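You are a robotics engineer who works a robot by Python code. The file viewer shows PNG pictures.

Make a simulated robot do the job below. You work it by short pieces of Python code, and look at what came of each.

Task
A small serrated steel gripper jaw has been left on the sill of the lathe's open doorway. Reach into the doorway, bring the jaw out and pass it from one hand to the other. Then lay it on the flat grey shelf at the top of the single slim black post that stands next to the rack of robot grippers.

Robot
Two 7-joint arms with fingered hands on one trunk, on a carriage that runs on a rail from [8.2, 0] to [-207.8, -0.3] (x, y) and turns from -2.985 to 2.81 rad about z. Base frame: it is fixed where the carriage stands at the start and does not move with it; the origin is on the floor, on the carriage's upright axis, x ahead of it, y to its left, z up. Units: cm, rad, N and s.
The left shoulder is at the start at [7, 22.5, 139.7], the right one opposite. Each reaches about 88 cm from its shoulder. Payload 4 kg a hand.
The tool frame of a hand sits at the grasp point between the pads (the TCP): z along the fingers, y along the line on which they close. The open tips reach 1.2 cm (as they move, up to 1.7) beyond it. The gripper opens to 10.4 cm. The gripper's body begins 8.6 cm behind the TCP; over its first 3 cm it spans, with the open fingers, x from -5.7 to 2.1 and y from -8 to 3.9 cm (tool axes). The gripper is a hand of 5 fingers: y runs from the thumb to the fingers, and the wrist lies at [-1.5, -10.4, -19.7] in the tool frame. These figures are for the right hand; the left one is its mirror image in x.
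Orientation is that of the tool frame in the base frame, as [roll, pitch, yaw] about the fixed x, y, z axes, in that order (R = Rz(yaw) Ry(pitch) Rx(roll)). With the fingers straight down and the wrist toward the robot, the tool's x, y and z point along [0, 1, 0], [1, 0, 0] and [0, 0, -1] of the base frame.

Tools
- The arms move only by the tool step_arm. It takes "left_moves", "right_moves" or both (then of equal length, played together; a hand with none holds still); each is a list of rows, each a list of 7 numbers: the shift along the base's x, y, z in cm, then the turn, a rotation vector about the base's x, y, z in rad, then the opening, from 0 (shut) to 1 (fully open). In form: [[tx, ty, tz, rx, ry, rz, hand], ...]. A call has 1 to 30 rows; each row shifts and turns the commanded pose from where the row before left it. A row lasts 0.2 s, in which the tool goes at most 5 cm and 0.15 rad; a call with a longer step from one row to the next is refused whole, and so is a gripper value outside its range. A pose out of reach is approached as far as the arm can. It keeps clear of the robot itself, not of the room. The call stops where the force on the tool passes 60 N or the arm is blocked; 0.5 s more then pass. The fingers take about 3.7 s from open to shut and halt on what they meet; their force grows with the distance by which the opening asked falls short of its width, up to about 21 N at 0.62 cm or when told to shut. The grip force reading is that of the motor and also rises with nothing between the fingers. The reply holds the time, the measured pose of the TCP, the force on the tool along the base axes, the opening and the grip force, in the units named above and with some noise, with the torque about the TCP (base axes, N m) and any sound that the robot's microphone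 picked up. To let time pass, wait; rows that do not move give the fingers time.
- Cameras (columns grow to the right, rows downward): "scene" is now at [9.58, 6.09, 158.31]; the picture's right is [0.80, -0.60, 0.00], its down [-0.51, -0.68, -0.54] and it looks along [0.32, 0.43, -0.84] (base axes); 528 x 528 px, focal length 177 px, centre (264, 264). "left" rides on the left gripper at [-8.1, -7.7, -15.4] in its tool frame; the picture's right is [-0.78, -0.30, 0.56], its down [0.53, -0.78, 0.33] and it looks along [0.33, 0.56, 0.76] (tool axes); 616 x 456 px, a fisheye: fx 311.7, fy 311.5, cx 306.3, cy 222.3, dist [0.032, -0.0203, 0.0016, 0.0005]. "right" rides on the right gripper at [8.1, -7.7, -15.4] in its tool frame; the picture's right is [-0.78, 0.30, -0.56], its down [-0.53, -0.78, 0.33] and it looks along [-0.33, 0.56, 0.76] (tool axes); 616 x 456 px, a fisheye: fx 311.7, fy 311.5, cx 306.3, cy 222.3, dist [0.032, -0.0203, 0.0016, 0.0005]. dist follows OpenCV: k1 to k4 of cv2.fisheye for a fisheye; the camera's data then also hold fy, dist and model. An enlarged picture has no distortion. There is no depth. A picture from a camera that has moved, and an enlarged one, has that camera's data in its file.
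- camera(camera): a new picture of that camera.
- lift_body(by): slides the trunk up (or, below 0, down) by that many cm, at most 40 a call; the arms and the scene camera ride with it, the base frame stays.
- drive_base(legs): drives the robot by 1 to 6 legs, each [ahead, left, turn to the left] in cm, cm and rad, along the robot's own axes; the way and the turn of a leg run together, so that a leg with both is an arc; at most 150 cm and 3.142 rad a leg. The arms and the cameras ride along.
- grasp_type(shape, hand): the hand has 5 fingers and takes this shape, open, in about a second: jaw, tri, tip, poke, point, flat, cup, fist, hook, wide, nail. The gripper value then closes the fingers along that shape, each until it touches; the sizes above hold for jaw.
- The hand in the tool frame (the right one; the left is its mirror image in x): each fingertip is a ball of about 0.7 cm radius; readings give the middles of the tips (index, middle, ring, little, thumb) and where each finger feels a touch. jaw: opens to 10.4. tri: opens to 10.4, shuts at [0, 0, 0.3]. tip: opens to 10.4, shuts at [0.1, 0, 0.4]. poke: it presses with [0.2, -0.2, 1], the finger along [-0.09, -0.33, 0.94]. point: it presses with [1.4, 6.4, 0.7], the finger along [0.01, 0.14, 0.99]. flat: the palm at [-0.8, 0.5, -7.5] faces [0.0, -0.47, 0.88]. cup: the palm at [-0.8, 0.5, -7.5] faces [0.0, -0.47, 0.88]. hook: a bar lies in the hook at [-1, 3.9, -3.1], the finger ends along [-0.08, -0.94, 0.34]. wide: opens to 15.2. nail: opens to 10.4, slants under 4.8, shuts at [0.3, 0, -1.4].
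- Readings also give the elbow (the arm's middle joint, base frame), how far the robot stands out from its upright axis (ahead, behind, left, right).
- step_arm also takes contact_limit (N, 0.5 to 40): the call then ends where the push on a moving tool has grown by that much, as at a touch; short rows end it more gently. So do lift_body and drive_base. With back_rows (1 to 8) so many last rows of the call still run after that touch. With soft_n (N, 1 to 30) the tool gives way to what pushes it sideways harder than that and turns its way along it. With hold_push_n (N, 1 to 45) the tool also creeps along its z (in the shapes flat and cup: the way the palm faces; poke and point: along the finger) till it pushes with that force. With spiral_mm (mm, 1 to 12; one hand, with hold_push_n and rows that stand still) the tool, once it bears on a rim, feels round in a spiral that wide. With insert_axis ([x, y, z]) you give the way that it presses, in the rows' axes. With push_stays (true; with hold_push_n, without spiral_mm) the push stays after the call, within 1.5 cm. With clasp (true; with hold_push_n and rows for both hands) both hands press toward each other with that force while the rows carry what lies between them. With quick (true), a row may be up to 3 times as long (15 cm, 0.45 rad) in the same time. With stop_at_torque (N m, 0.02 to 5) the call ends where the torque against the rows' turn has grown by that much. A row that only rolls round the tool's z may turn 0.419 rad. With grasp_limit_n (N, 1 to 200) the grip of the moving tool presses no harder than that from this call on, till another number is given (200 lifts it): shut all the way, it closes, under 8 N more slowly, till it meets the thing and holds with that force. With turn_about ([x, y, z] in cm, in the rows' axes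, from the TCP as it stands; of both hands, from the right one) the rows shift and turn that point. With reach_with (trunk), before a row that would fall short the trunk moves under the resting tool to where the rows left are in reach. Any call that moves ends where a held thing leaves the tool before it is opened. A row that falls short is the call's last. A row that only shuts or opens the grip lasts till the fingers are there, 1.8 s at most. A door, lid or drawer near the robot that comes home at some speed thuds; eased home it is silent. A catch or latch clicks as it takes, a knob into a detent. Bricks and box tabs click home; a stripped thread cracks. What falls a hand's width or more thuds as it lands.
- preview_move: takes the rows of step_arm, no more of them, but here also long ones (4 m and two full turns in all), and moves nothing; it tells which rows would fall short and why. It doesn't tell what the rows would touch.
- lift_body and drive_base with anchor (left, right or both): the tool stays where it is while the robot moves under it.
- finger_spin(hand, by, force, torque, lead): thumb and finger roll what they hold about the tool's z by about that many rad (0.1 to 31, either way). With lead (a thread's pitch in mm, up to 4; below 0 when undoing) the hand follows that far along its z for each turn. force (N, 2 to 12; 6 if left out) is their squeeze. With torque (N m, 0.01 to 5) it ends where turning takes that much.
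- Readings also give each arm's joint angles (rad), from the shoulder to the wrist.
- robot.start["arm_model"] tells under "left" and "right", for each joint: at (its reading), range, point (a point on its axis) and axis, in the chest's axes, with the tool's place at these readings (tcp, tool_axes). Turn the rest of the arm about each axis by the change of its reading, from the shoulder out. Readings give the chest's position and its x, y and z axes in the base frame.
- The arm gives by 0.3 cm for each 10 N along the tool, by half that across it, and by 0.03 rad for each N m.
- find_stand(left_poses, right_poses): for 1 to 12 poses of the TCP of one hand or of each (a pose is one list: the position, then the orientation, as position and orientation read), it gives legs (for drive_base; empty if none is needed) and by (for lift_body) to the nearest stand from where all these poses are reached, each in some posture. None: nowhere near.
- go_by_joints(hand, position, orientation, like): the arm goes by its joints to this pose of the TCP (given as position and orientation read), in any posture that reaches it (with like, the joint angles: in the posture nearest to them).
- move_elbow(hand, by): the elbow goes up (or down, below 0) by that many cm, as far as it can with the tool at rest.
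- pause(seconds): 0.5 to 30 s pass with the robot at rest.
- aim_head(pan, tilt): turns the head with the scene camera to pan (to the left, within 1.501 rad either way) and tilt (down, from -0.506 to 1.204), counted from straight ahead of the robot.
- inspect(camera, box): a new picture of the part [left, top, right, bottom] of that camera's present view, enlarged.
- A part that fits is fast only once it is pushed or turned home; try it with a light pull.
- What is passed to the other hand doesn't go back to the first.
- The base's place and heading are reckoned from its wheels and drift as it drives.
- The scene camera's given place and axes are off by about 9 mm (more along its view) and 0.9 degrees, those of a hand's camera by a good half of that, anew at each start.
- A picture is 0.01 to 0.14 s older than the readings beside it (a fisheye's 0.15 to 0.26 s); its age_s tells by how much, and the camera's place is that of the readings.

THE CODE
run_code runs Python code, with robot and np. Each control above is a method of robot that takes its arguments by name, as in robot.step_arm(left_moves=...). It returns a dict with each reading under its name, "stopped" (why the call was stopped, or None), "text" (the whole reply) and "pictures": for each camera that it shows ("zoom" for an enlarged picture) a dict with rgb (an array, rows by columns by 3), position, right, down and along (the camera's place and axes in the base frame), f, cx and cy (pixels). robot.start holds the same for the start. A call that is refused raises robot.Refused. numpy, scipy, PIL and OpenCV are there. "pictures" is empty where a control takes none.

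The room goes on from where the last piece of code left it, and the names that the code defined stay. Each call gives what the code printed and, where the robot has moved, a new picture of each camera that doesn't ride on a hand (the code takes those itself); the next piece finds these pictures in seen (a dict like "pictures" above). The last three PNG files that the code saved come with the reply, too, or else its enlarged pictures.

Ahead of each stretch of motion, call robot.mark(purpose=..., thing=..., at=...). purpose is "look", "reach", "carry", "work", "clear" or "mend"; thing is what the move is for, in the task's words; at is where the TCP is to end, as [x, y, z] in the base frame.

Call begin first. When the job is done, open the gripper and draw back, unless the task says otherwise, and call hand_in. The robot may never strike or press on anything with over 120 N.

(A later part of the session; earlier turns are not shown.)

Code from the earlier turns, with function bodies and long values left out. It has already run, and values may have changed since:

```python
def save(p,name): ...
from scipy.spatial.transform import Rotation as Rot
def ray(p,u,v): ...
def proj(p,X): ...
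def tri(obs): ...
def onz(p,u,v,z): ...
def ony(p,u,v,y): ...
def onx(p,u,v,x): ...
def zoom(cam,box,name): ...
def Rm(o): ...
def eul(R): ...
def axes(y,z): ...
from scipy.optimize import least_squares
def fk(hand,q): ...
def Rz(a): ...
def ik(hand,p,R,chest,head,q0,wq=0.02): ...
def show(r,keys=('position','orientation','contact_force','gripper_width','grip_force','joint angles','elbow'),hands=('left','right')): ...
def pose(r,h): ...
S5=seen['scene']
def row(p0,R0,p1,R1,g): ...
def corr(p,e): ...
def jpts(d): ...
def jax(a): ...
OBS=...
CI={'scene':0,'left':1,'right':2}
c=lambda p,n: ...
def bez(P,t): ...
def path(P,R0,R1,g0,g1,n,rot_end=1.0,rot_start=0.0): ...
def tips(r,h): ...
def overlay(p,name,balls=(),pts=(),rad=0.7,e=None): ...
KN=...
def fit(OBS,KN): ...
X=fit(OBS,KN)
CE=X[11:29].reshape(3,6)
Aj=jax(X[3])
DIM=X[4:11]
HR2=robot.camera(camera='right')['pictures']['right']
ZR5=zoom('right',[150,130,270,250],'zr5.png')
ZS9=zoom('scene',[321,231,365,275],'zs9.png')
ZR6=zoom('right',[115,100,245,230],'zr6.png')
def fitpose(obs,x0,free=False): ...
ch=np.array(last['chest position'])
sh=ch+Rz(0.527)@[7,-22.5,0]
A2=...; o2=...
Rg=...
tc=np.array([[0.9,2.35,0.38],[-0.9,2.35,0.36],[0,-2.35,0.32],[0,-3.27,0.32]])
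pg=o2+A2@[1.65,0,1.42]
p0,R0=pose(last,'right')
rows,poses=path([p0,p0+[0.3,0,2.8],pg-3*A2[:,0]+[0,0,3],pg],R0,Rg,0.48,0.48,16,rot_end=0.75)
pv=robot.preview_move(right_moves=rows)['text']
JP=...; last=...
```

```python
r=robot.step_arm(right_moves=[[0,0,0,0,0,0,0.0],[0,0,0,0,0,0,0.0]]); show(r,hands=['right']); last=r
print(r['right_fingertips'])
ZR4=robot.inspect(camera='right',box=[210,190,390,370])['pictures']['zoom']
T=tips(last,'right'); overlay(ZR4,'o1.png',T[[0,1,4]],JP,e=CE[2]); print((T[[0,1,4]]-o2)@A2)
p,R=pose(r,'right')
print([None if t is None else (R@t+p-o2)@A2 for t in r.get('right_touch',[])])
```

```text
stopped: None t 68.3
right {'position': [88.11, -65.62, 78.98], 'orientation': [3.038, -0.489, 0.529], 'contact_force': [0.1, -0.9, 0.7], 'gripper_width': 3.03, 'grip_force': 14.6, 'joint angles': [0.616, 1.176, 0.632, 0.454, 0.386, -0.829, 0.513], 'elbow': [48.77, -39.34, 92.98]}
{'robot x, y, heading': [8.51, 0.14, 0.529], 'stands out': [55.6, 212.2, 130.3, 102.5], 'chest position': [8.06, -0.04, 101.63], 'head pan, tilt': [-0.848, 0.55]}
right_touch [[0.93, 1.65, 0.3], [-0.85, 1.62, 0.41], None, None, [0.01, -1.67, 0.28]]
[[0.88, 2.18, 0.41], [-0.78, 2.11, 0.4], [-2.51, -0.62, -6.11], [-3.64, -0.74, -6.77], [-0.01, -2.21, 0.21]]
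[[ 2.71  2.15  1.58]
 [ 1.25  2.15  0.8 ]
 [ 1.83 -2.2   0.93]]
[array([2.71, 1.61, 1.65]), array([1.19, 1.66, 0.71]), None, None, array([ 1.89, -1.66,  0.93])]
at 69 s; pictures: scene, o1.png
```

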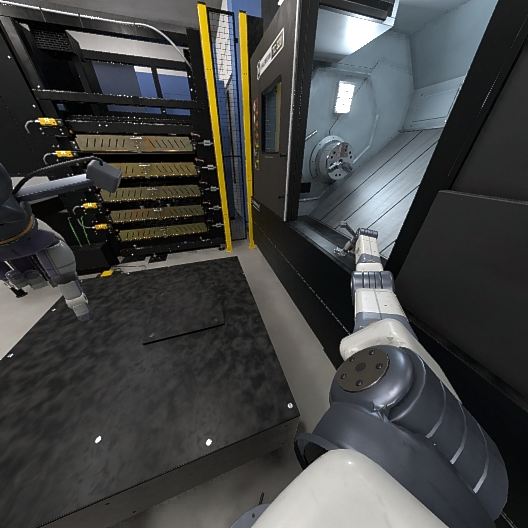

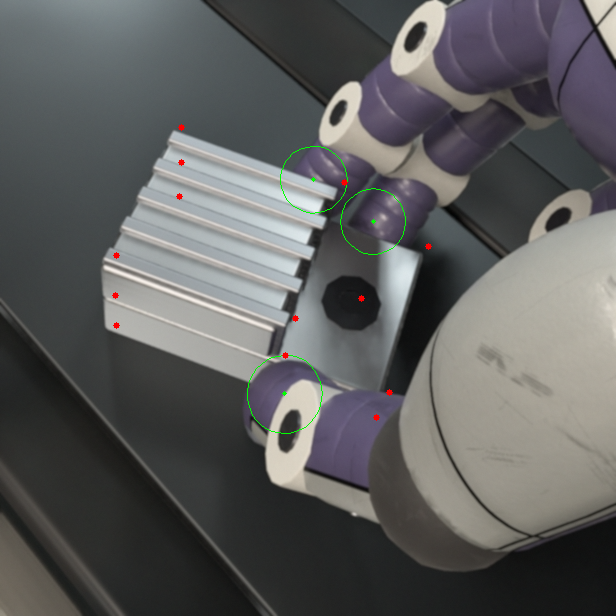

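```python
p0,R0=pose(last,'right')
JR_o=R0.T@(o2-p0); JR_A=R0.T@A2
hd=0.527; ch=np.array(last['chest position'])
AH=Rz(hd-0.25)@Rot.from_rotvec([np.radians(6),0,0]).as_matrix()@np.array([[0,1,0],[1,0,0],[0,0,1.]]).T
pHR=ch+Rz(hd)@[46,-16,-11]; RHR=AH@JR_A.T
print(pHR,AH,RHR)
robot.mark(purpose='carry',thing="serrated gripper jaw, out of the doorway to the other hand",at=[float(a) for a in pHR])
rows,_=path([p0,p0+[0,0,2],p0+[-1,0.8,3.5]],R0,R0,0,0,5)
r=robot.step_arm(right_moves=rows); show(r,hands=['right']); last=r; print(r['right_ft_torque'])
ZR7=robot.inspect(camera='right',box=[210,190,390,370])['pictures']['zoom']
p,R=pose(r,'right'); overlay(ZR7,'o1.png',tips(r,'right')[[0,1,4]],[p+R@(JR_o+JR_A@v) for v in jpts(DIM).values()],e=CE[2])
```

```text
[55.87  9.27 90.63] [[-0.27  0.96  0.03]
 [ 0.96  0.27 -0.1 ]
 [ 0.1   0.    0.99]] [[-0.27  0.96 -0.08]
 [ 0.78  0.26  0.56]
 [ 0.56  0.09 -0.82]]
stopped: None t 71.0
right {'position': [86.94, -64.8, 82.6], 'orientation': [3.04, -0.486, 0.529], 'contact_force': [0.6, -0.2, -3.5], 'gripper_width': 2.7, 'grip_force': 21.7, 'joint angles': [0.428, 1.171, 0.731, 0.684, 0.412, -0.984, 0.604], 'elbow': [47.23, -40.32, 91.23]}
{'robot x, y, heading': [8.51, 0.14, 0.529], 'stands out': [55.6, 212.2, 130.4, 101.2], 'chest position': [8.1, -0.07, 101.58], 'head pan, tilt': [-0.848, 0.55]}
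right_touch [[0.87, 1.69, 0.42], [-0.87, 1.62, 0.32], None, None, [-0.03, -1.84, 0.26]]
[-0.03, -0.01, -0.01]
at 72 s; pictures: scene, o1.png
```

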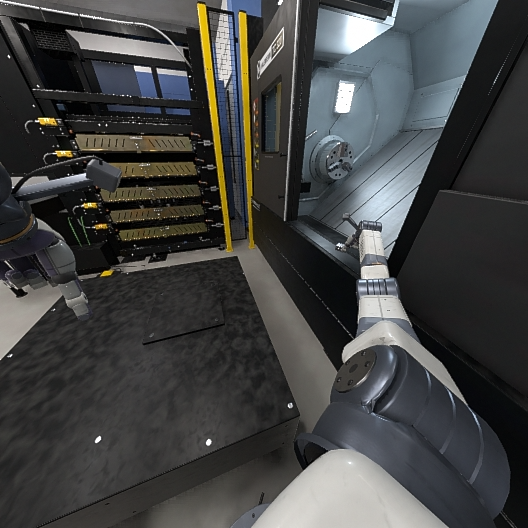

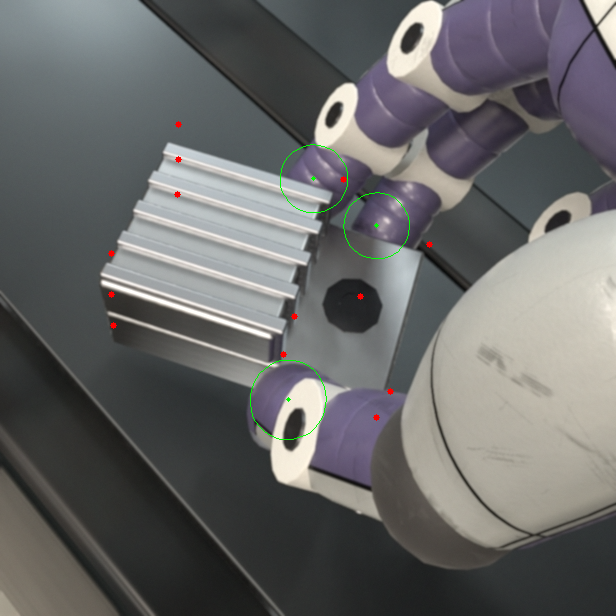

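```python
p0,R0=pose(last,'right'); l0,L0=pose(last,'left')
oH=pHR+RHR@JR_o
th=np.radians(46)
RHL=axes(AH[:,1],-np.cos(th)*AH[:,2]-np.sin(th)*AH[:,0]); pHL=oH+AH@[4.65,0,1.7]-0.35*RHL[:,2]
preL=pHL-5*RHL[:,2]+1.5*AH[:,0]
n=30
rr,pr=path([p0,[82,-48,88],[76,-8,90],pHR],R0,RHR,0,0,n,rot_start=0.15)
rl,pl=path([l0,(l0+preL)/2+3*AH[:,0],preL],L0,RHL,0.95,0.5,n)
print(np.max(np.linalg.norm(np.array(rr)[:,:3],axis=1)),np.max(np.linalg.norm(np.array(rr)[:,3:6],axis=1)),preL)
print(robot.preview_move(right_moves=rr,left_moves=rl)['text'])
q=np.array(last['right_joint angles']);ql=np.array(last['left_joint angles'])
for (p,R),(l,L) in list(zip(pr,pl))[2::3]:
    q,e,pts=ik('right',p,R,ch,hd,q); ql,el,ptl=ik('left',l,L,ch,hd,ql)
    print(p,q,pts[3],pts[5],round(np.linalg.norm(pts[5]-pts[1]),1),'|',ql,ptl[3],'cams',round(np.linalg.norm(p+R@[8.1,-7.7,-15.4]-l-L@[-8.1,-7.7,-15.4]),1))
# coarse preview incl. the final meeting pose
idx=[9,19,29]; a=[];b=[];pp,RR,ll,LL=p0,R0,l0,L0
for i in idx:
    a.append(row(pp,RR,*pr[i],0));b.append(row(ll,LL,*pl[i],0.5));pp,RR=pr[i];ll,LL=pl[i]
a.append([0]*7);b.append(row(ll,LL,pHL,RHL,0.5))
print(robot.preview_move(right_moves=a,left_moves=b)['text'])
```

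```text
3.8715077154818234 0.07603366761755423 [53.76 16.76 95.56]
every row is in reach
left fingertips at the last pose, as now bent (base frame): [[59.4, 18.2, 95.4], [52.4, 20.2, 98.6], [51.6, 21.7, 98.3], [51.1, 23.0, 98.0], [48.0, 15.0, 95.5]]
right fingertips at the last pose, as now bent (base frame): [[57.7, 10.8, 91.0], [58.0, 9.3, 90.0], [56.7, 3.6, 94.6], [56.8, 2.3, 94.3], [53.7, 8.9, 90.2]]
[ 86.4  -62.89  83.17] [ 0.35  1.12  0.8   0.84  0.38 -1.07  0.66] [ 46.26 -39.95  89.35] [ 71.52 -57.24  98.89] 61.9 | [ 2.02  0.23 -1.39  1.73 -1.74  1.71 -1.67] [ 25.81  43.23 116.39] cams 74.7
[ 84.96 -57.29  84.51] [ 0.25  0.99  0.88  1.17  0.3  -1.26  0.77] [ 44.93 -38.57  85.24] [ 70.08 -51.64 100.23] 57.2 | [ 1.99  0.27 -1.38  1.77 -1.75  1.67 -1.66] [ 25.37  44.39 115.4 ] cams 69.9
[ 82.67 -47.9   86.14] [ 0.19  0.87  0.88  1.53  0.32 -1.46  0.82] [ 43.45 -36.77  81.57] [ 67.21 -44.02 101.85] 50.3 | [ 1.93  0.32 -1.36  1.82 -1.77  1.6  -1.64] [ 24.68  46.07 113.68] cams 61.9
[ 79.75 -36.74  87.55] [ 0.16  0.79  0.83  1.82  0.45 -1.61  0.82] [ 42.47 -35.12  79.21] [ 63.73 -36.73 103.16] 43.6 | [ 1.87  0.38 -1.34  1.88 -1.8   1.51 -1.62] [ 23.92  47.73 111.56] cams 52.7
[ 76.35 -25.69  88.6 ] [ 0.19  0.73  0.72  2.05  0.56 -1.72  0.86] [ 42.56 -33.3   77.84] [ 60.65 -29.58 104.05] 37.8 | [ 1.8   0.43 -1.33  1.93 -1.83  1.41 -1.6 ] [ 23.21  49.06 109.39] cams 43.7
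[ 72.21 -14.87  89.4 ] [ 0.26  0.68  0.55  2.22  0.65 -1.79  0.92] [ 43.67 -30.91  77.06] [ 57.69 -22.48 104.63] 33.1 | [ 1.73  0.47 -1.31  1.97 -1.87  1.31 -1.59] [ 22.54  50.12 107.17] cams 34.9
[67.   -4.52 90.02] [ 0.37  0.6   0.32  2.35  0.69 -1.84  0.99] [ 45.49 -27.26  76.54] [ 54.48 -15.48 104.97] 29.2 | [ 1.66  0.5  -1.3   2.   -1.9   1.21 -1.58] [ 21.91  50.92 104.91] cams 26.3
[61.43  3.53 90.4 ] [ 0.47  0.51  0.11  2.43  0.69 -1.89  1.05] [ 46.92 -22.99  76.16] [ 51.15  -9.85 105.1 ] 26.7 | [ 1.6   0.52 -1.29  2.02 -1.94  1.12 -1.57] [ 21.4   51.42 102.98] cams 19.3
[57.4   7.88 90.58] [ 0.52  0.45 -0.03  2.48  0.68 -1.91  1.08] [ 47.44 -20.04  75.97] [ 48.69  -6.73 105.11] 25.3 | [ 1.56  0.53 -1.28  2.03 -1.96  1.07 -1.57] [ 21.1   51.64 101.8 ] cams 15.6
[55.87  9.27 90.63] [ 0.54  0.42 -0.07  2.5   0.67 -1.92  1.1 ] [ 47.55 -18.99  75.91] [ 47.74  -5.74 105.1 ] 24.8 | [ 1.54  0.54 -1.28  2.03 -1.96  1.05 -1.57] [ 21.    51.71 101.39] cams 14.5
every row is in reach
left fingertips at the last pose, as now bent (base frame): [[60.6, 13.7, 91.5], [53.6, 15.7, 94.6], [52.9, 17.2, 94.3], [52.4, 18.5, 94.0], [49.3, 10.4, 91.5]]
right fingertips at the last pose, as now bent (base frame): [[57.7, 10.7, 91.0], [58.0, 9.3, 90.0], [56.7, 3.5, 94.5], [56.8, 2.2, 94.3], [53.7, 8.8, 90.2]]
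at 75 s; pictures: scene
```

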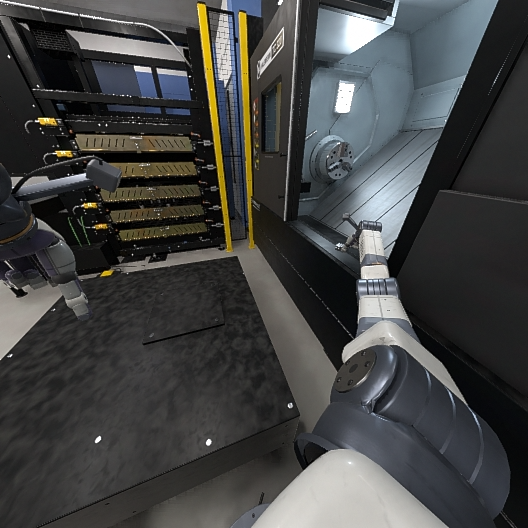

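```python
def plan(loc,yaw,pit,verbose=True):
    global AH,pHR,RHR,oH,RHL,pHL,preL,rr,pr,rl,pl
    AH=Rz(hd+yaw)@Rot.from_rotvec([0,-np.radians(pit),0]).as_matrix()@Rot.from_rotvec([np.radians(8),0,0]).as_matrix()@np.array([[0,1,0],[1,0,0],[0,0,1.]]).T
    pHR=ch+Rz(hd)@loc; RHR=AH@JR_A.T; oH=pHR+RHR@JR_o
    RHL=axes(AH[:,1],-np.cos(th)*AH[:,2]-np.sin(th)*AH[:,0]); pHL=oH+AH@[4.65,0,1.7]-0.35*RHL[:,2]
    preL=pHL-3.5*RHL[:,2]+1.5*AH[:,0]
    rr,pr=path([p0,[83,-48,88],[78,-10,89],pHR],R0,RHR,0,0,n,rot_start=0.15)
    rl,pl=path([l0,(l0+preL)/2+3*AH[:,0],preL],L0,RHL,0.95,0.5,n)
    q=np.array(last['right_joint angles']);ql=np.array(last['left_joint angles'])
    for (p,R),(l,L) in list(zip(pr,pl))[4::5]:
        q,e,pts=ik('right',p,R,ch,hd,q); ql,el,ptl=ik('left',l,L,ch,hd,ql)
        print(p,q,pts[3],pts[5],round(np.linalg.norm(pts[5]-pts[1]),1),'|',ql,ptl[3],round(np.linalg.norm(p+R@[8.1,-7.7,-15.4]-l-L@[-8.1,-7.7,-15.4]),1))
    print('in scene: jaw',proj(S5,pHR),'cams',proj(S5,pHR+RHR@[8.1,-7.7,-15.4]),proj(S5,pHL+RHL@[-8.1,-7.7,-15.4]),'wrists',proj(S5,pts[5]),proj(S5,ptl[5]))
plan([55,-20,-14],-0.25,8)
print(robot.preview_move(right_moves=rr,left_moves=rl)['text'])
```

```text
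[ 85.83 -59.72  83.96] [ 0.29  1.05  0.85  1.03  0.32 -1.17  0.72] [ 45.63 -39.11  86.92] [ 70.95 -54.07  99.68] 59.4 | [ 1.99  0.25 -1.4   1.74 -1.77  1.67 -1.67] [ 25.85  43.7  115.66] 71.7
[ 82.89 -44.74  86.36] [ 0.19  0.84  0.86  1.6   0.36 -1.46  0.81] [ 43.25 -36.17  80.79] [ 66.82 -42.12 101.7 ] 49.0 | [ 1.89  0.31 -1.39  1.78 -1.85  1.52 -1.66] [ 25.56  45.82 112.48] 58.1
[ 78.99 -26.61  87.75] [ 0.17  0.71  0.72  1.97  0.55 -1.57  0.82] [ 42.12 -33.15  77.41] [ 62.35 -30.63 102.16] 39.7 | [ 1.77  0.35 -1.39  1.81 -1.95  1.32 -1.65] [ 25.33  47.54 108.43] 42.7
[74.   -8.7  88.18] [ 0.27  0.6   0.42  2.18  0.63 -1.58  0.85] [ 43.24 -28.65  75.52] [ 59.35 -19.07 101.54] 34.1 | [ 1.64  0.38 -1.39  1.81 -2.06  1.12 -1.65] [ 25.24  48.41 104.22] 28.3
[68.24  5.63 87.89] [ 0.38  0.47  0.12  2.24  0.61 -1.54  0.82] [ 44.48 -22.78  74.23] [ 56.99  -9.12 100.4 ] 32.3 | [ 1.53  0.38 -1.39  1.78 -2.14  0.94 -1.66] [ 25.29  48.48 100.66] 16.9
[65.66 10.34 87.63] [ 0.41  0.41  0.01  2.25  0.6  -1.51  0.81] [ 44.58 -20.57  73.85] [55.9  -5.65 99.87] 32.2 | [ 1.49  0.38 -1.39  1.76 -2.17  0.88 -1.67] [25.34 48.36 99.43] 13.2
in scene: jaw [180.88 303.59] cams [188.27 278.32] [136.05 281.84] wrists [238.59 278.05] [ 16.66 326.84]
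every row is in reach
left fingertips at the last pose, as now bent (base frame): [[68.9, 18.0, 92.3], [61.5, 19.8, 94.7], [60.8, 21.4, 94.4], [60.4, 22.7, 94.2], [57.6, 14.8, 90.7]]
right fingertips at the last pose, as now bent (base frame): [[67.4, 11.8, 88.3], [67.9, 10.4, 87.3], [66.0, 4.3, 91.2], [66.2, 3.1, 90.8], [63.6, 9.9, 86.9]]
at 77 s; pictures: scene
```

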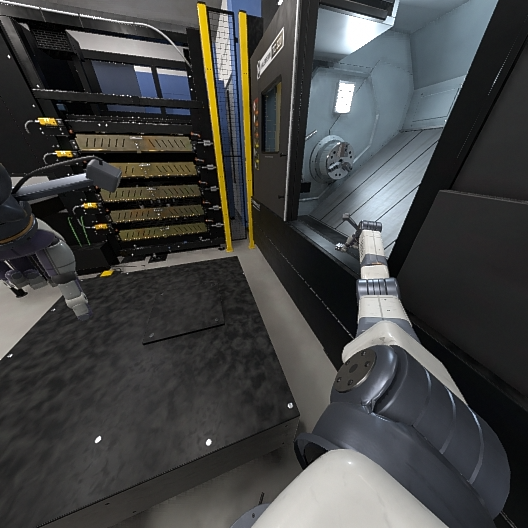

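```python
robot.mark(purpose='carry',thing="serrated gripper jaw, out of the doorway to the other hand",at=[float(a) for a in pHR])
r=robot.step_arm(right_moves=rr,left_moves=rl); show(r); last=r
print(r['left_fingertips'],r['right_fingertips'])
def jawviews(r,o,A,hs=22):
    out={}
    T=np.r_[tips(r,'right')[[0,1,4]],tips(r,'left')[[0,4]]]; JP=[o+A@v for v in jpts(DIM).values()]
    for cn,h in (('right',75),('left',70),('scene',hs)):
        P=robot.camera(camera=cn)['pictures'][cn]; uv=proj(corr(P,CE[CI[cn]]),o+A@[3.5,0,1.3])
        Z=robot.inspect(camera=cn,box=[int(uv[0]-h),int(uv[1]-h),int(uv[0]+h),int(uv[1]+h)])['pictures']['zoom']; out[cn]=Z
        overlay(Z,'o_'+cn+'.png',T,JP,e=CE[CI[cn]])
    return out
p,R=pose(r,'right'); V1=jawviews(r,p+R@JR_o,R@JR_A)
```

```text
stopped: None t 84.2
left {'position': [63.33, 16.59, 91.62], 'orientation': [2.959, 0.657, 1.73], 'contact_force': [0.8, 1.1, -0.5], 'gripper_width': 5.22, 'grip_force': 0.1, 'joint angles': [1.491, 0.379, -1.388, 1.765, -2.168, 0.871, -1.672], 'elbow': [25.16, 48.3, 99.36]}
right {'position': [65.71, 10.53, 87.45], 'orientation': [2.863, -0.617, 1.995], 'contact_force': [0.2, 1.0, -1.9], 'gripper_width': 2.63, 'grip_force': 21.2, 'joint angles': [0.408, 0.44, -0.014, 2.25, 0.599, -1.492, 0.841], 'elbow': [44.82, -21.17, 74.1]}
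{'robot x, y, heading': [8.51, 0.14, 0.529], 'stands out': [61.4, 212.2, 130.4, 43.9], 'chest position': [8.08, 0.0, 101.59], 'head pan, tilt': [-0.848, 0.55]}
right_touch [[0.94, 1.68, 0.4], [-0.9, 1.62, 0.44], None, None, [0.04, -1.8, 0.33]]
[[-0.02, 3.31, 0.41], [0.84, -0.45, -4.73], [2.5, -0.69, -5.57], [3.57, -0.77, -6.22], [0.0, -3.45, 0.3]] [[0.88, 2.11, 0.33], [-0.92, 2.03, 0.42], [-2.56, -0.45, -6.57], [-3.63, -0.6, -7.02], [-0.04, -2.25, 0.29]]
at 84 s; pictures: scene, o_right.png, o_left.png, o_scene.png
```

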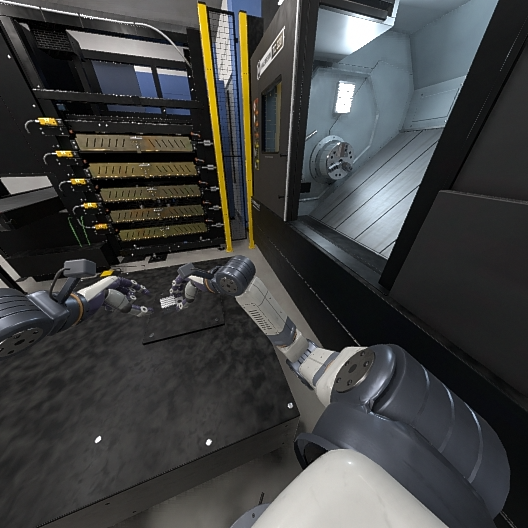

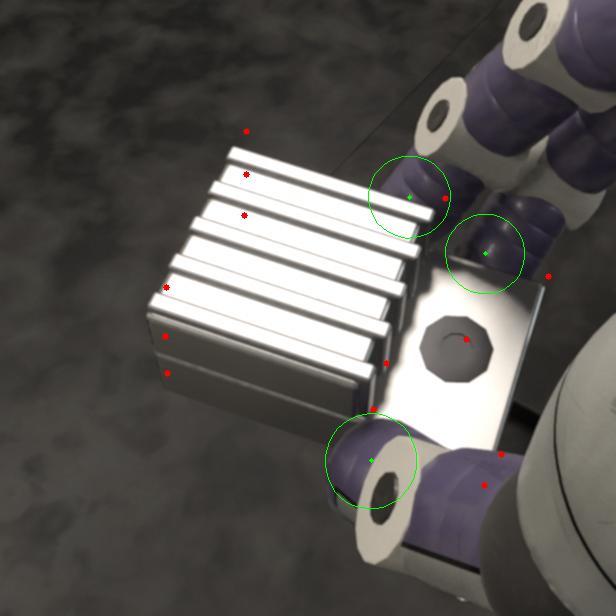

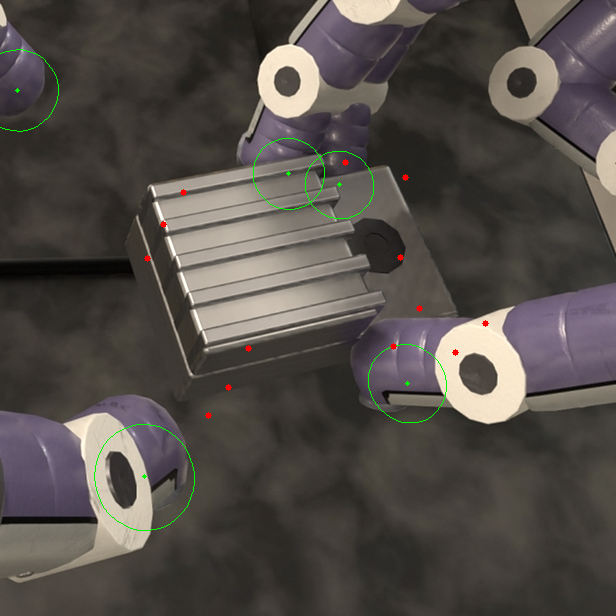

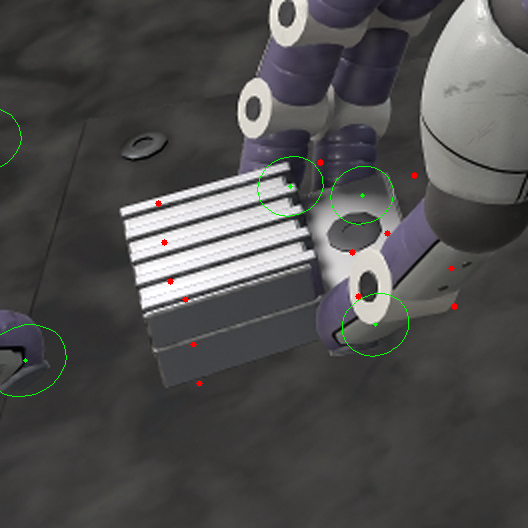

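```python
V2={}
T=np.r_[tips(last,'right')[[0,1,4]],tips(last,'left')[[0,4]]]; cen=T.mean(0)*0.4+0.6*T[3:].mean(0)
for cn,h in (('right',125),('left',105),('scene',36)):
    P=robot.camera(camera=cn)['pictures'][cn]; uv=proj(P,(T[:3].mean(0)+T[3:].mean(0))/2)
    Z=robot.inspect(camera=cn,box=[int(uv[0]-h),int(uv[1]-h),int(uv[0]+h),int(uv[1]+h)])['pictures']['zoom']; V2[cn]=Z; save(Z,'o_'+cn+'.png')
    print(cn,[proj(corr(Z,CE[CI[cn]]),t).round() for t in T])
```

```text
right [array([433., 293.]), array([474., 324.]), array([412., 437.]), array([274., 152.]), array([139., 335.])]
left [array([323., 232.]), array([356., 239.]), array([400., 367.]), array([149., 178.]), array([231., 427.])]
scene [array([324., 224.]), array([368., 229.]), array([376., 308.]), array([136., 195.]), array([162., 330.])]
at 84 s; pictures: o_right.png, o_left.png, o_scene.png
```

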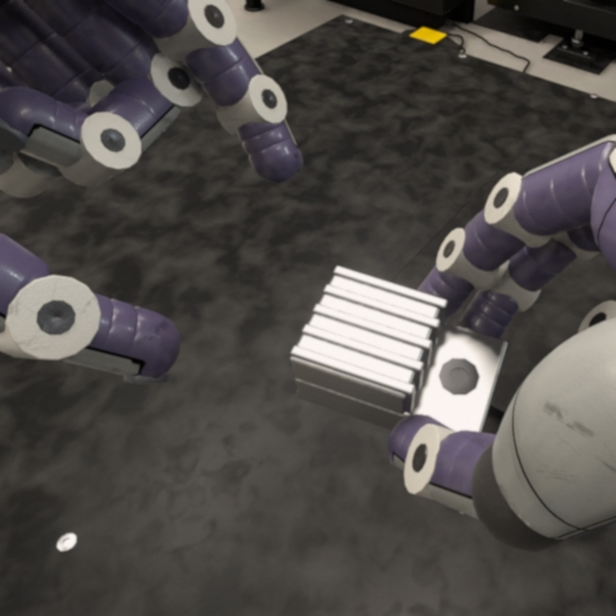

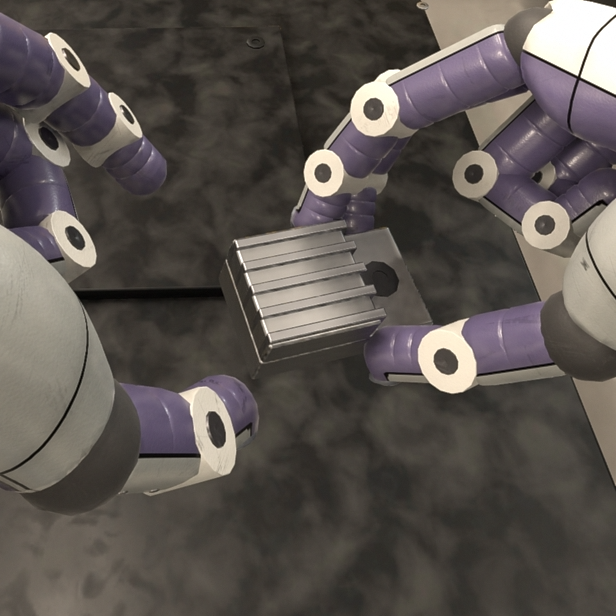

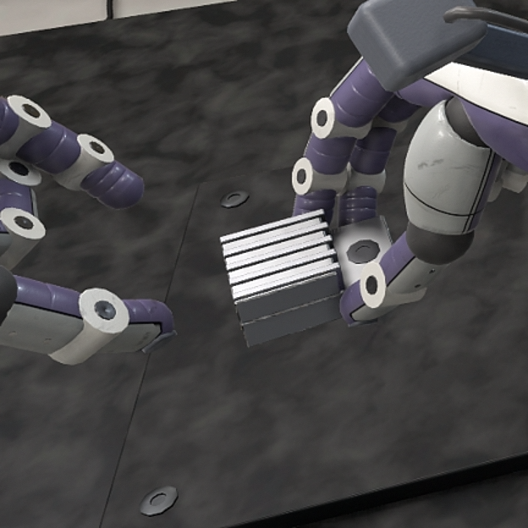

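```python
JO=[('right',V1['right'],dict(A=(545,286),D=(166,391),E=(152,297),F=(232,147),G=(435,211),H=(373,377),I=(456,349),M=(155,353)),3),
('left',V1['left'],dict(A=(388,166),D=(177,400),E=(204,340),F=(149,185),G=(321,155),H=(384,302),I=(377,245),M=(190,377),K=(125,246),N=(136,217),B=(458,314)),3),
('scene',V1['scene'],dict(A=(388,172),D=(166,388),E=(142,312),F=(120,209),G=(287,163),H=(313,259),I=(355,232),M=(154,351)),3)]
KN2=[('right',V2['right'],T[3],(276,157),3),('right',V2['right'],T[4],(144,343),3),('right',V2['right'],T[2],(415,442),5),('right',V2['right'],T[0],(440,290),8),
('left',V2['left'],T[3],(141,169),3),('left',V2['left'],T[4],(225,408),3),('left',V2['left'],T[2],(391,353),5),('left',V2['left'],T[0],(316,220),7),
('scene',V2['scene'],T[3],(123,187),3),('scene',V2['scene'],T[4],(149,323),3),('scene',V2['scene'],T[2],(361,303),4),('scene',V2['scene'],T[0],(313,217),7)]
old=[(cn,pp_,X[:3]+Aj@jpts(DIM)[k],ob[k],12) for cn,pp_,ob in OBS for k in 'I']
p,R=pose(last,'right'); oi,Ai=p+R@JR_o,R@JR_A; P=jpts(DIM)
def f(x):
    E=x[6:].reshape(3,6);A=Rot.from_rotvec(x[3:6]).as_matrix()@Ai;res=[]
    for cn,pp_,ob,s in JO:
        q=corr(pp_,E[CI[cn]])
        for k,uv in ob.items(): res+=list((proj(q,oi+x[:3]+A@P[k])-uv)/s)
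    for cn,pp_,Xk,uv,s in KN2+KN+old: res+=list((proj(corr(pp_,E[CI[cn]]),Xk)-uv)/s)
    for i,s in enumerate((1,.6,.6)): res+=list(E[i]/(s*np.array([.6,.6,.9,.01,.01,.01])))
    return np.array(res)
s=least_squares(f,np.zeros(24),x_scale='jac'); print(s.x[:6],np.sqrt(np.mean(s.fun**2))); CE=s.x[6:].reshape(3,6); print(CE*[1,1,1,57.3,57.3,57.3])
o3=oi+s.x[:3];A3=Rot.from_rotvec(s.x[3:6]).as_matrix()@Ai
print('tips in jaw frame',(T-o3)@A3)
l0,L0=pose(last,'left'); print('left axes in jaw',A3.T@L0,'right',A3.T@R)
th=np.radians(47)
RHL=axes(A3[:,1],-np.cos(th)*A3[:,2]-np.sin(th)*A3[:,0]); pHL=o3+A3@[4.5,0,1.6]-0.35*RHL[:,2]
print('cams',np.linalg.norm(p+R@[8.1,-7.7,-15.4]-pHL-RHL@[-8.1,-7.7,-15.4]))
rl,pl=path([l0,pHL],L0,RHL,0.5,0.45,8)
print(robot.preview_move(left_moves=rl)['text'])
```

```text
[-0.13  0.12 -0.07 -0.06 -0.03 -0.04] 0.7001868397877051
[[ 0.24  0.51  1.81 -0.45 -0.35 -0.46]
 [ 0.23  0.21 -0.29 -0.06  0.16 -0.14]
 [-0.06 -0.13 -0.11 -0.04  0.18  0.33]]
tips in jaw frame [[ 2.47  2.12  1.86]
 [ 1.    2.16  0.81]
 [ 1.56 -2.17  1.08]
 [ 8.06  3.13  4.95]
 [ 7.93 -3.63  5.09]]
left axes in jaw [[ 0.74  0.03 -0.67]
 [-0.03  1.    0.01]
 [-0.67 -0.01 -0.74]] right [[ 0.84  0.03  0.54]
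 [-0.06  1.    0.05]
 [ 0.53  0.07 -0.84]]
cams 10.696253383996517
every row is in reach
left fingertips at the last pose, as now bent (base frame): [[68.0, 14.1, 88.2], [63.0, 17.2, 90.9], [62.4, 18.8, 90.3], [62.0, 20.0, 90.0], [61.6, 12.6, 87.3]]
at 84 s; pictures: scene
```

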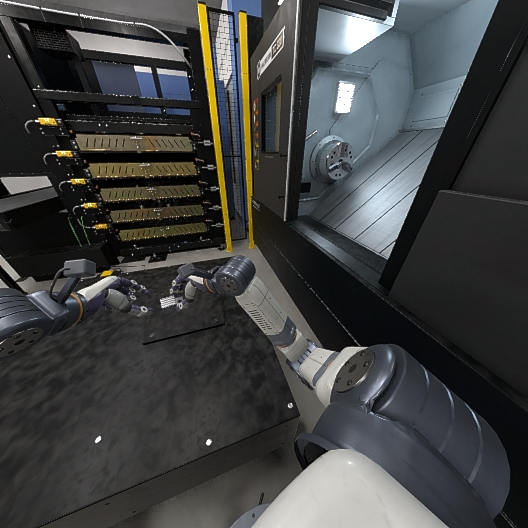

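```python
th=np.radians(42)
RHL=axes(A3[:,1],-np.cos(th)*A3[:,2]-np.sin(th)*A3[:,0]); pHL=o3+A3@[4.3,0.05,1.35]-0.35*RHL[:,2]
print('cams',np.linalg.norm(p+R@[8.1,-7.7,-15.4]-pHL-RHL@[-8.1,-7.7,-15.4]))
rl,pl=path([l0,pHL],L0,RHL,0.5,0.45,8)
pv=robot.preview_move(left_moves=rl)['text'];print(pv)
if pv.startswith('every'):
    robot.mark(purpose='reach',thing="serrated gripper jaw in the right hand",at=[float(a) for a in pHL])
    r=robot.step_arm(left_moves=rl,contact_limit=4); show(r); last=r
    print((np.r_[tips(r,'right')[[0,1,4]],tips(r,'left')[[0,4]]]-o3)@A3)
    V3=jawviews(r,o3,A3)
```

```text
cams 9.041405106291279
every row is in reach
left fingertips at the last pose, as now bent (base frame): [[68.2, 14.0, 88.0], [63.2, 16.8, 91.0], [62.5, 18.4, 90.6], [62.2, 19.6, 90.3], [61.7, 12.5, 87.1]]
stopped: None t 87.1
left {'position': [65.04, 13.48, 87.8], 'orientation': [2.96, 0.65, 1.704], 'contact_force': [0.2, -0.2, -0.1], 'gripper_width': 4.79, 'grip_force': 0.0, 'joint angles': [1.431, 0.286, -1.429, 1.691, -2.258, 0.827, -1.658], 'elbow': [27.51, 46.39, 97.08]}
right {'position': [65.71, 10.48, 87.42], 'orientation': [2.859, -0.616, 1.994], 'contact_force': [-0.4, -0.2, -2.7], 'gripper_width': 2.63, 'grip_force': 21.1, 'joint angles': [0.407, 0.442, -0.012, 2.25, 0.6, -1.492, 0.841], 'elbow': [44.82, -21.17, 74.1]}
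{'robot x, y, heading': [8.51, 0.14, 0.529], 'stands out': [61.2, 212.2, 130.4, 43.9], 'chest position': [8.08, -0.02, 101.59], 'head pan, tilt': [-0.848, 0.55]}
right_touch [[0.89, 1.71, 0.46], [-0.94, 1.53, 0.34], None, None, [-0.01, -1.84, 0.28]]
[[ 2.42  2.11  1.84]
 [ 0.94  2.14  0.8 ]
 [ 1.51 -2.18  1.05]
 [ 4.26  3.26  1.29]
 [ 4.28 -3.03  1.41]]
at 87 s; pictures: scene, o_right.png, o_left.png, o_scene.png
```

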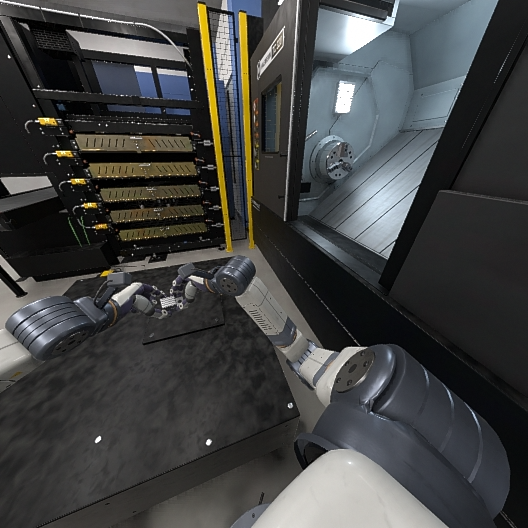

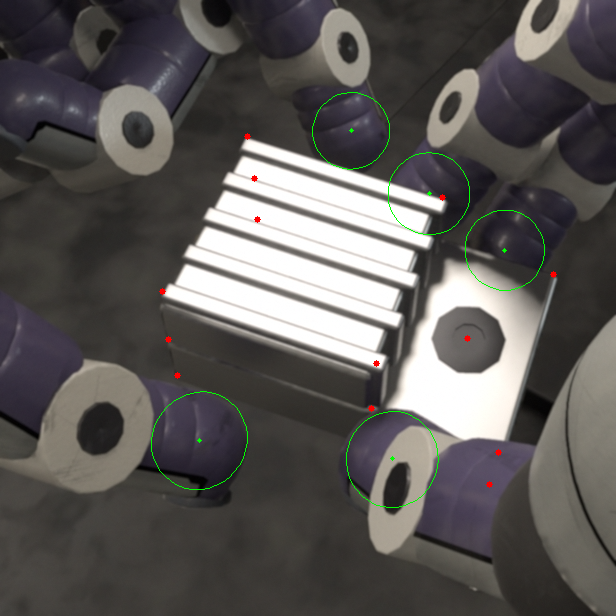

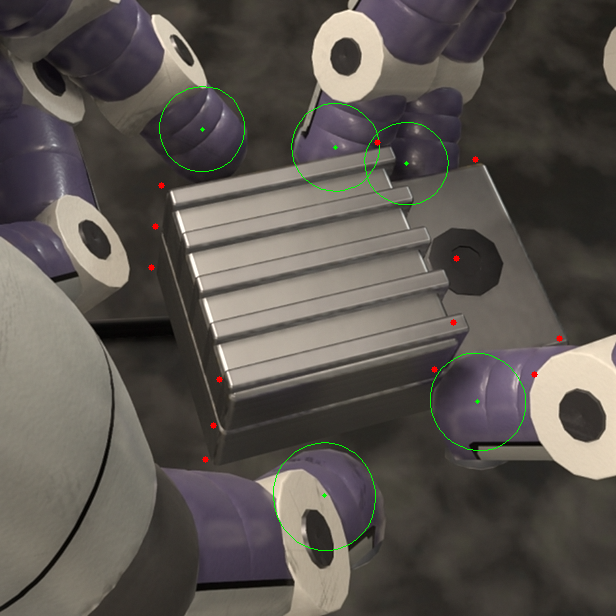

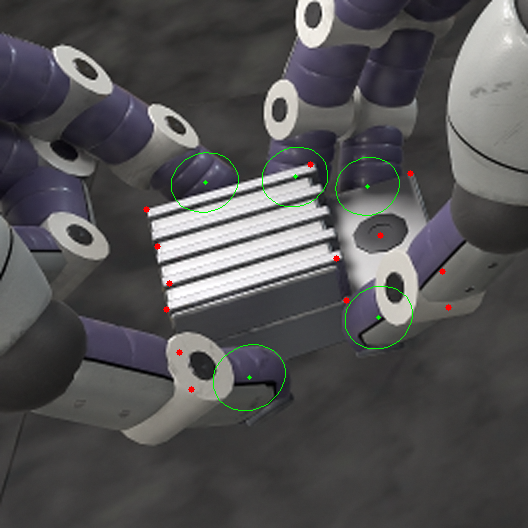

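```python
r=robot.step_arm(left_moves=[[0,0,0,0,0,0,0.0]]*4); show(r); last=r
print((np.r_[tips(r,'right')[[0,1,4]],tips(r,'left')[[0,4]]]-o3)@A3)
l,L=pose(r,'left'); print([None if t is None else (L@t+l-o3)@A3 for t in r.get('left_touch',[])])
V3=jawviews(r,o3,A3)
```

```text
stopped: None t 89.4
left {'position': [65.04, 13.45, 87.8], 'orientation': [2.964, 0.65, 1.714], 'contact_force': [-0.1, -0.9, 0.5], 'gripper_width': 2.77, 'grip_force': 21.2, 'joint angles': [1.431, 0.284, -1.428, 1.693, -2.262, 0.834, -1.651], 'elbow': [27.41, 46.09, 97.14]}
right {'position': [65.68, 10.49, 87.62], 'orientation': [2.854, -0.618, 1.999], 'contact_force': [0.0, 0.2, -1.7], 'gripper_width': 2.58, 'grip_force': 21.4, 'joint angles': [0.401, 0.44, -0.01, 2.253, 0.599, -1.484, 0.84], 'elbow': [44.83, -21.5, 73.96]}
{'robot x, y, heading': [8.51, 0.14, 0.529], 'stands out': [61.1, 212.2, 130.4, 43.9], 'chest position': [8.08, -0.04, 101.59], 'head pan, tilt': [-0.848, 0.55]}
left_touch [[-0.24, 1.53, 0.4], None, None, None, [-0.15, -1.79, 0.32]]
right_touch [[0.81, 1.63, 0.34], [-0.78, 1.65, 0.4], None, None, [-0.11, -1.88, 0.24]]
[[ 2.36  2.09  2.05]
 [ 1.    2.08  1.06]
 [ 1.45 -2.23  1.2 ]
 [ 4.01  2.02  1.44]
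 [ 4.13 -2.2   1.49]]
[array([4.08, 1.68, 1.47]), None, None, None, array([ 4.16, -1.64,  1.51])]
at 89 s; pictures: scene, o_right.png, o_left.png, o_scene.png
```

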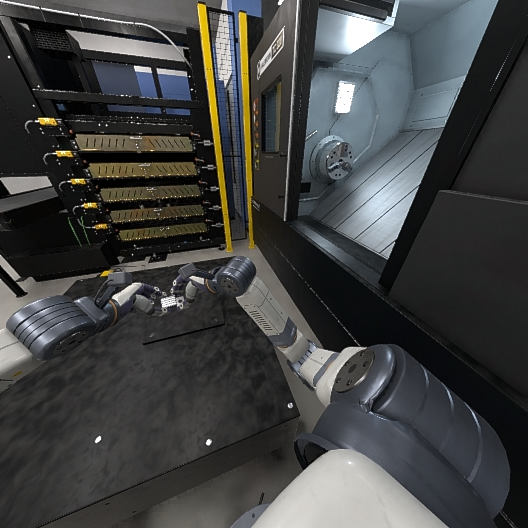

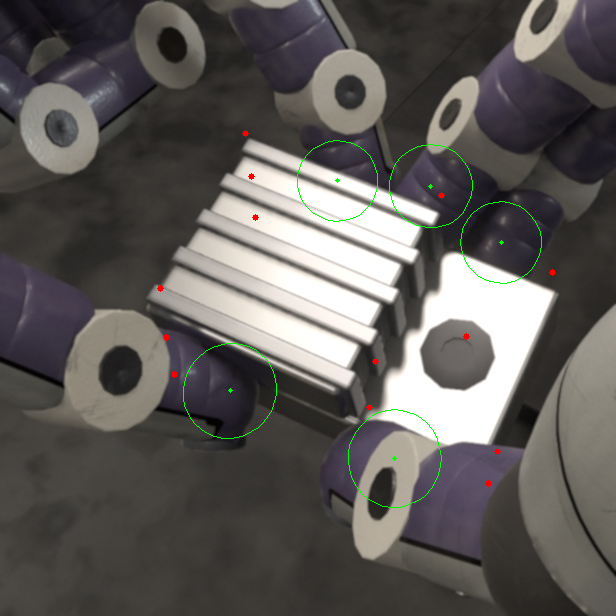

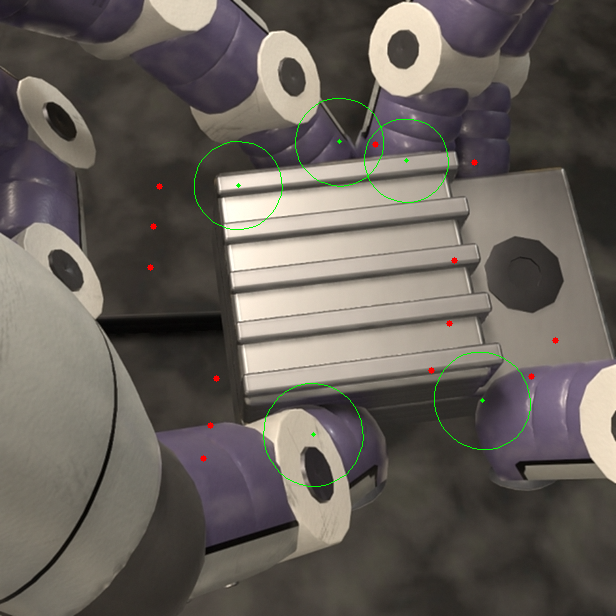

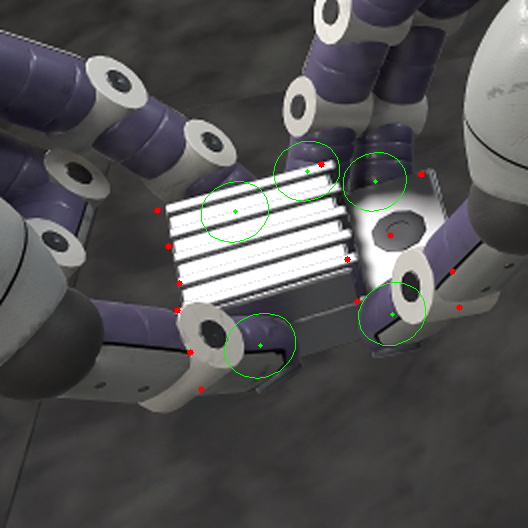

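```python
r=robot.pause(seconds=0.5); show(r); last=r
print(r['left_fingertips'],r['right_fingertips'],r['left_ft_torque'],r['right_ft_torque'])
print((np.r_[tips(r,'right')[[0,1,4]],tips(r,'left')[[0,4]]]-o3)@A3)
V3=jawviews(r,o3,A3)
```

```text
stopped: None t 89.9
left {'position': [65.05, 13.45, 87.81], 'orientation': [2.957, 0.651, 1.7], 'contact_force': [0.7, 0.0, 0.2], 'gripper_width': 2.67, 'grip_force': 21.3, 'joint angles': [1.429, 0.286, -1.429, 1.691, -2.26, 0.824, -1.66], 'elbow': [27.56, 46.29, 97.14]}
right {'position': [65.68, 10.54, 87.62], 'orientation': [2.859, -0.62, 2.003], 'contact_force': [0.4, 0.0, -1.4], 'gripper_width': 2.67, 'grip_force': 21.2, 'joint angles': [0.407, 0.442, -0.01, 2.246, 0.611, -1.489, 0.836], 'elbow': [44.64, -21.48, 74.07]}
{'robot x, y, heading': [8.51, 0.14, 0.529], 'stands out': [61.1, 212.2, 130.4, 44.0], 'chest position': [8.08, -0.03, 101.59], 'head pan, tilt': [-0.848, 0.55]}
left_touch [[-0.03, 1.61, 0.32], None, None, None, [-0.23, -1.89, 0.25]]
right_touch [[0.74, 1.79, 0.36], [-0.8, 1.66, 0.37], None, None, [-0.21, -1.65, 0.35]]
[[-0.13, 1.87, 0.37], [0.93, -0.18, -5.89], [2.6, -0.52, -6.67], [3.69, -0.48, -7.04], [-0.14, -2.25, 0.34]] [[0.71, 2.21, 0.35], [-0.79, 2.26, 0.54], [-2.56, -0.45, -6.57], [-3.63, -0.6, -7.02], [-0.16, -2.14, 0.23]] [0.05, -0.07, -0.09] [-0.01, 0.11, 0.06]
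[[ 2.38  2.23  1.93]
 [ 1.22  2.39  0.97]
 [ 1.45 -2.06  1.24]
 [ 4.17  2.03  1.44]
 [ 4.17 -2.09  1.49]]
at 90 s; pictures: scene, o_right.png, o_left.png, o_scene.png
```

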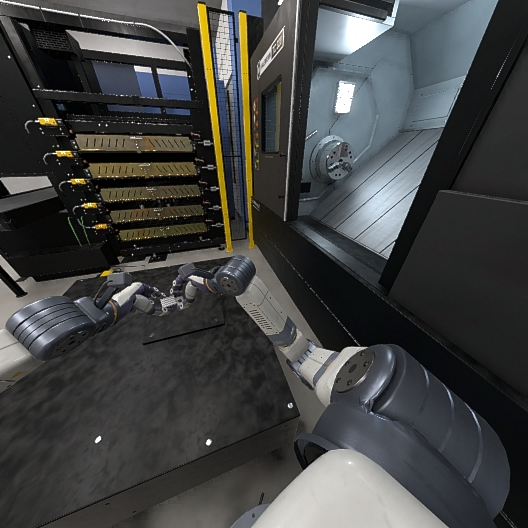

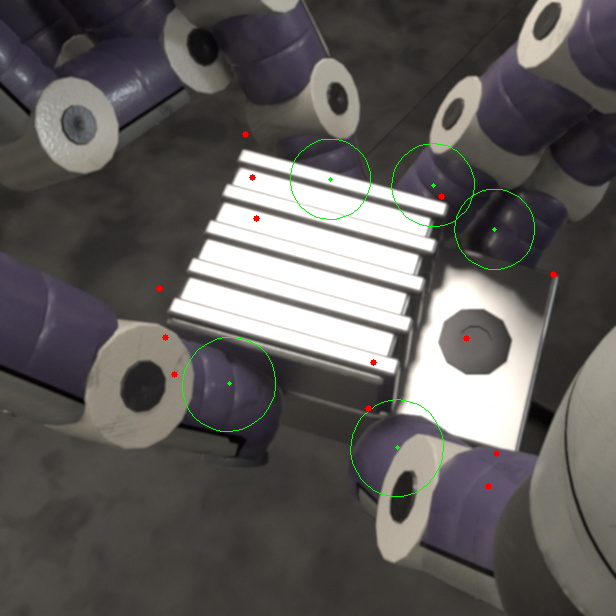

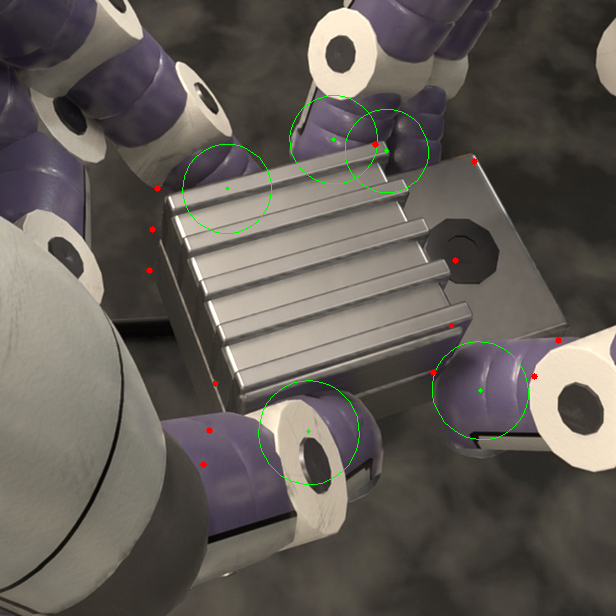

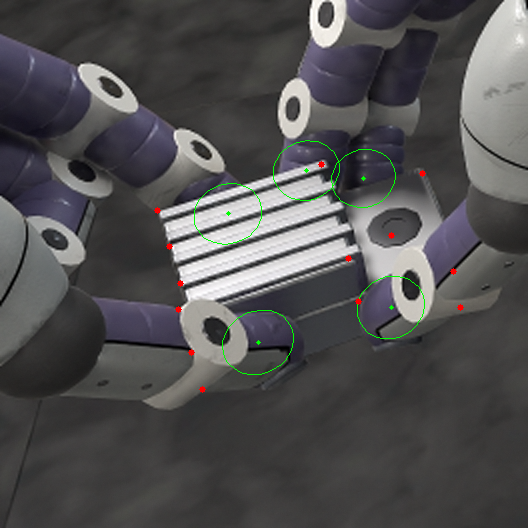

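```python
p0,R0=pose(last,'right'); l,L=pose(last,'left'); JL_o=L.T@(o3-l); JL_A=L.T@A3
pe=p0-5*R0[:,2]-8*A3[:,0]-6*A3[:,1]
rows,_=path([p0,p0-4*R0[:,2]-3*A3[:,0],pe],R0,R0,0.5,0.7,9)
robot.mark(purpose='clear',thing="serrated gripper jaw, passed to the left hand",at=[float(a) for a in pe])
print(robot.preview_move(right_moves=[[0,0,0,0,0,0,0.5]]+rows)['text'])
r=robot.step_arm(right_moves=[[0,0,0,0,0,0,0.5]]); show(r); last=r
if r['right_gripper_width']>4.3 and r['stopped'] is None:
    r=robot.step_arm(right_moves=rows); show(r); last=r
l,L=pose(last,'left'); V4=jawviews(r,l+L@JL_o,L@JL_A)
```

```text
every row is in reach
right fingertips at the last pose, as now bent (base frame): [[63.7, -0.6, 90.6], [64.2, -1.6, 89.7], [62.1, -7.9, 93.6], [62.3, -9.2, 93.2], [59.9, -2.5, 89.3]]
stopped: None t 91.5
left {'position': [65.06, 13.47, 87.77], 'orientation': [2.962, 0.647, 1.705], 'contact_force': [-0.1, -0.2, 0.7], 'gripper_width': 2.62, 'grip_force': 20.4, 'joint angles': [1.431, 0.284, -1.429, 1.691, -2.26, 0.827, -1.658], 'elbow': [27.65, 46.24, 97.1]}
right {'position': [65.71, 10.54, 87.6], 'orientation': [2.856, -0.62, 2.004], 'contact_force': [0.8, -0.6, -0.2], 'gripper_width': 5.23, 'grip_force': 0.1, 'joint angles': [0.403, 0.442, -0.01, 2.248, 0.604, -1.485, 0.836], 'elbow': [44.88, -21.48, 74.25]}
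{'robot x, y, heading': [8.51, 0.14, 0.529], 'stands out': [61.1, 212.2, 130.4, 44.0], 'chest position': [8.08, -0.03, 101.59], 'head pan, tilt': [-0.848, 0.55]}
left_touch [[-0.26, 1.62, 0.37], None, None, None, [-0.12, -1.9, 0.25]]
stopped: None t 93.8
left {'position': [65.06, 13.48, 87.76], 'orientation': [2.962, 0.647, 1.705], 'contact_force': [0.6, -0.5, -0.3], 'gripper_width': 2.53, 'grip_force': 21.0, 'joint angles': [1.429, 0.286, -1.429, 1.691, -2.26, 0.827, -1.658], 'elbow': [27.65, 46.24, 97.1]}
right {'position': [61.81, -1.9, 89.98], 'orientation': [2.856, -0.62, 2.004], 'contact_force': [0.4, 0.1, -0.1], 'gripper_width': 7.37, 'grip_force': 0.1, 'joint angles': [0.171, 0.574, 0.468, 2.435, 0.986, -1.592, 0.75], 'elbow': [40.74, -29.11, 74.57]}
{'robot x, y, heading': [8.51, 0.14, 0.529], 'stands out': [61.1, 212.2, 130.4, 49.2], 'chest position': [8.09, -0.02, 101.59], 'head pan, tilt': [-0.848, 0.55]}
left_touch [[0.02, 1.57, 0.43], None, None, None, [0.15, -1.82, 0.28]]
at 94 s; pictures: scene, o_right.png, o_left.png, o_scene.png
```

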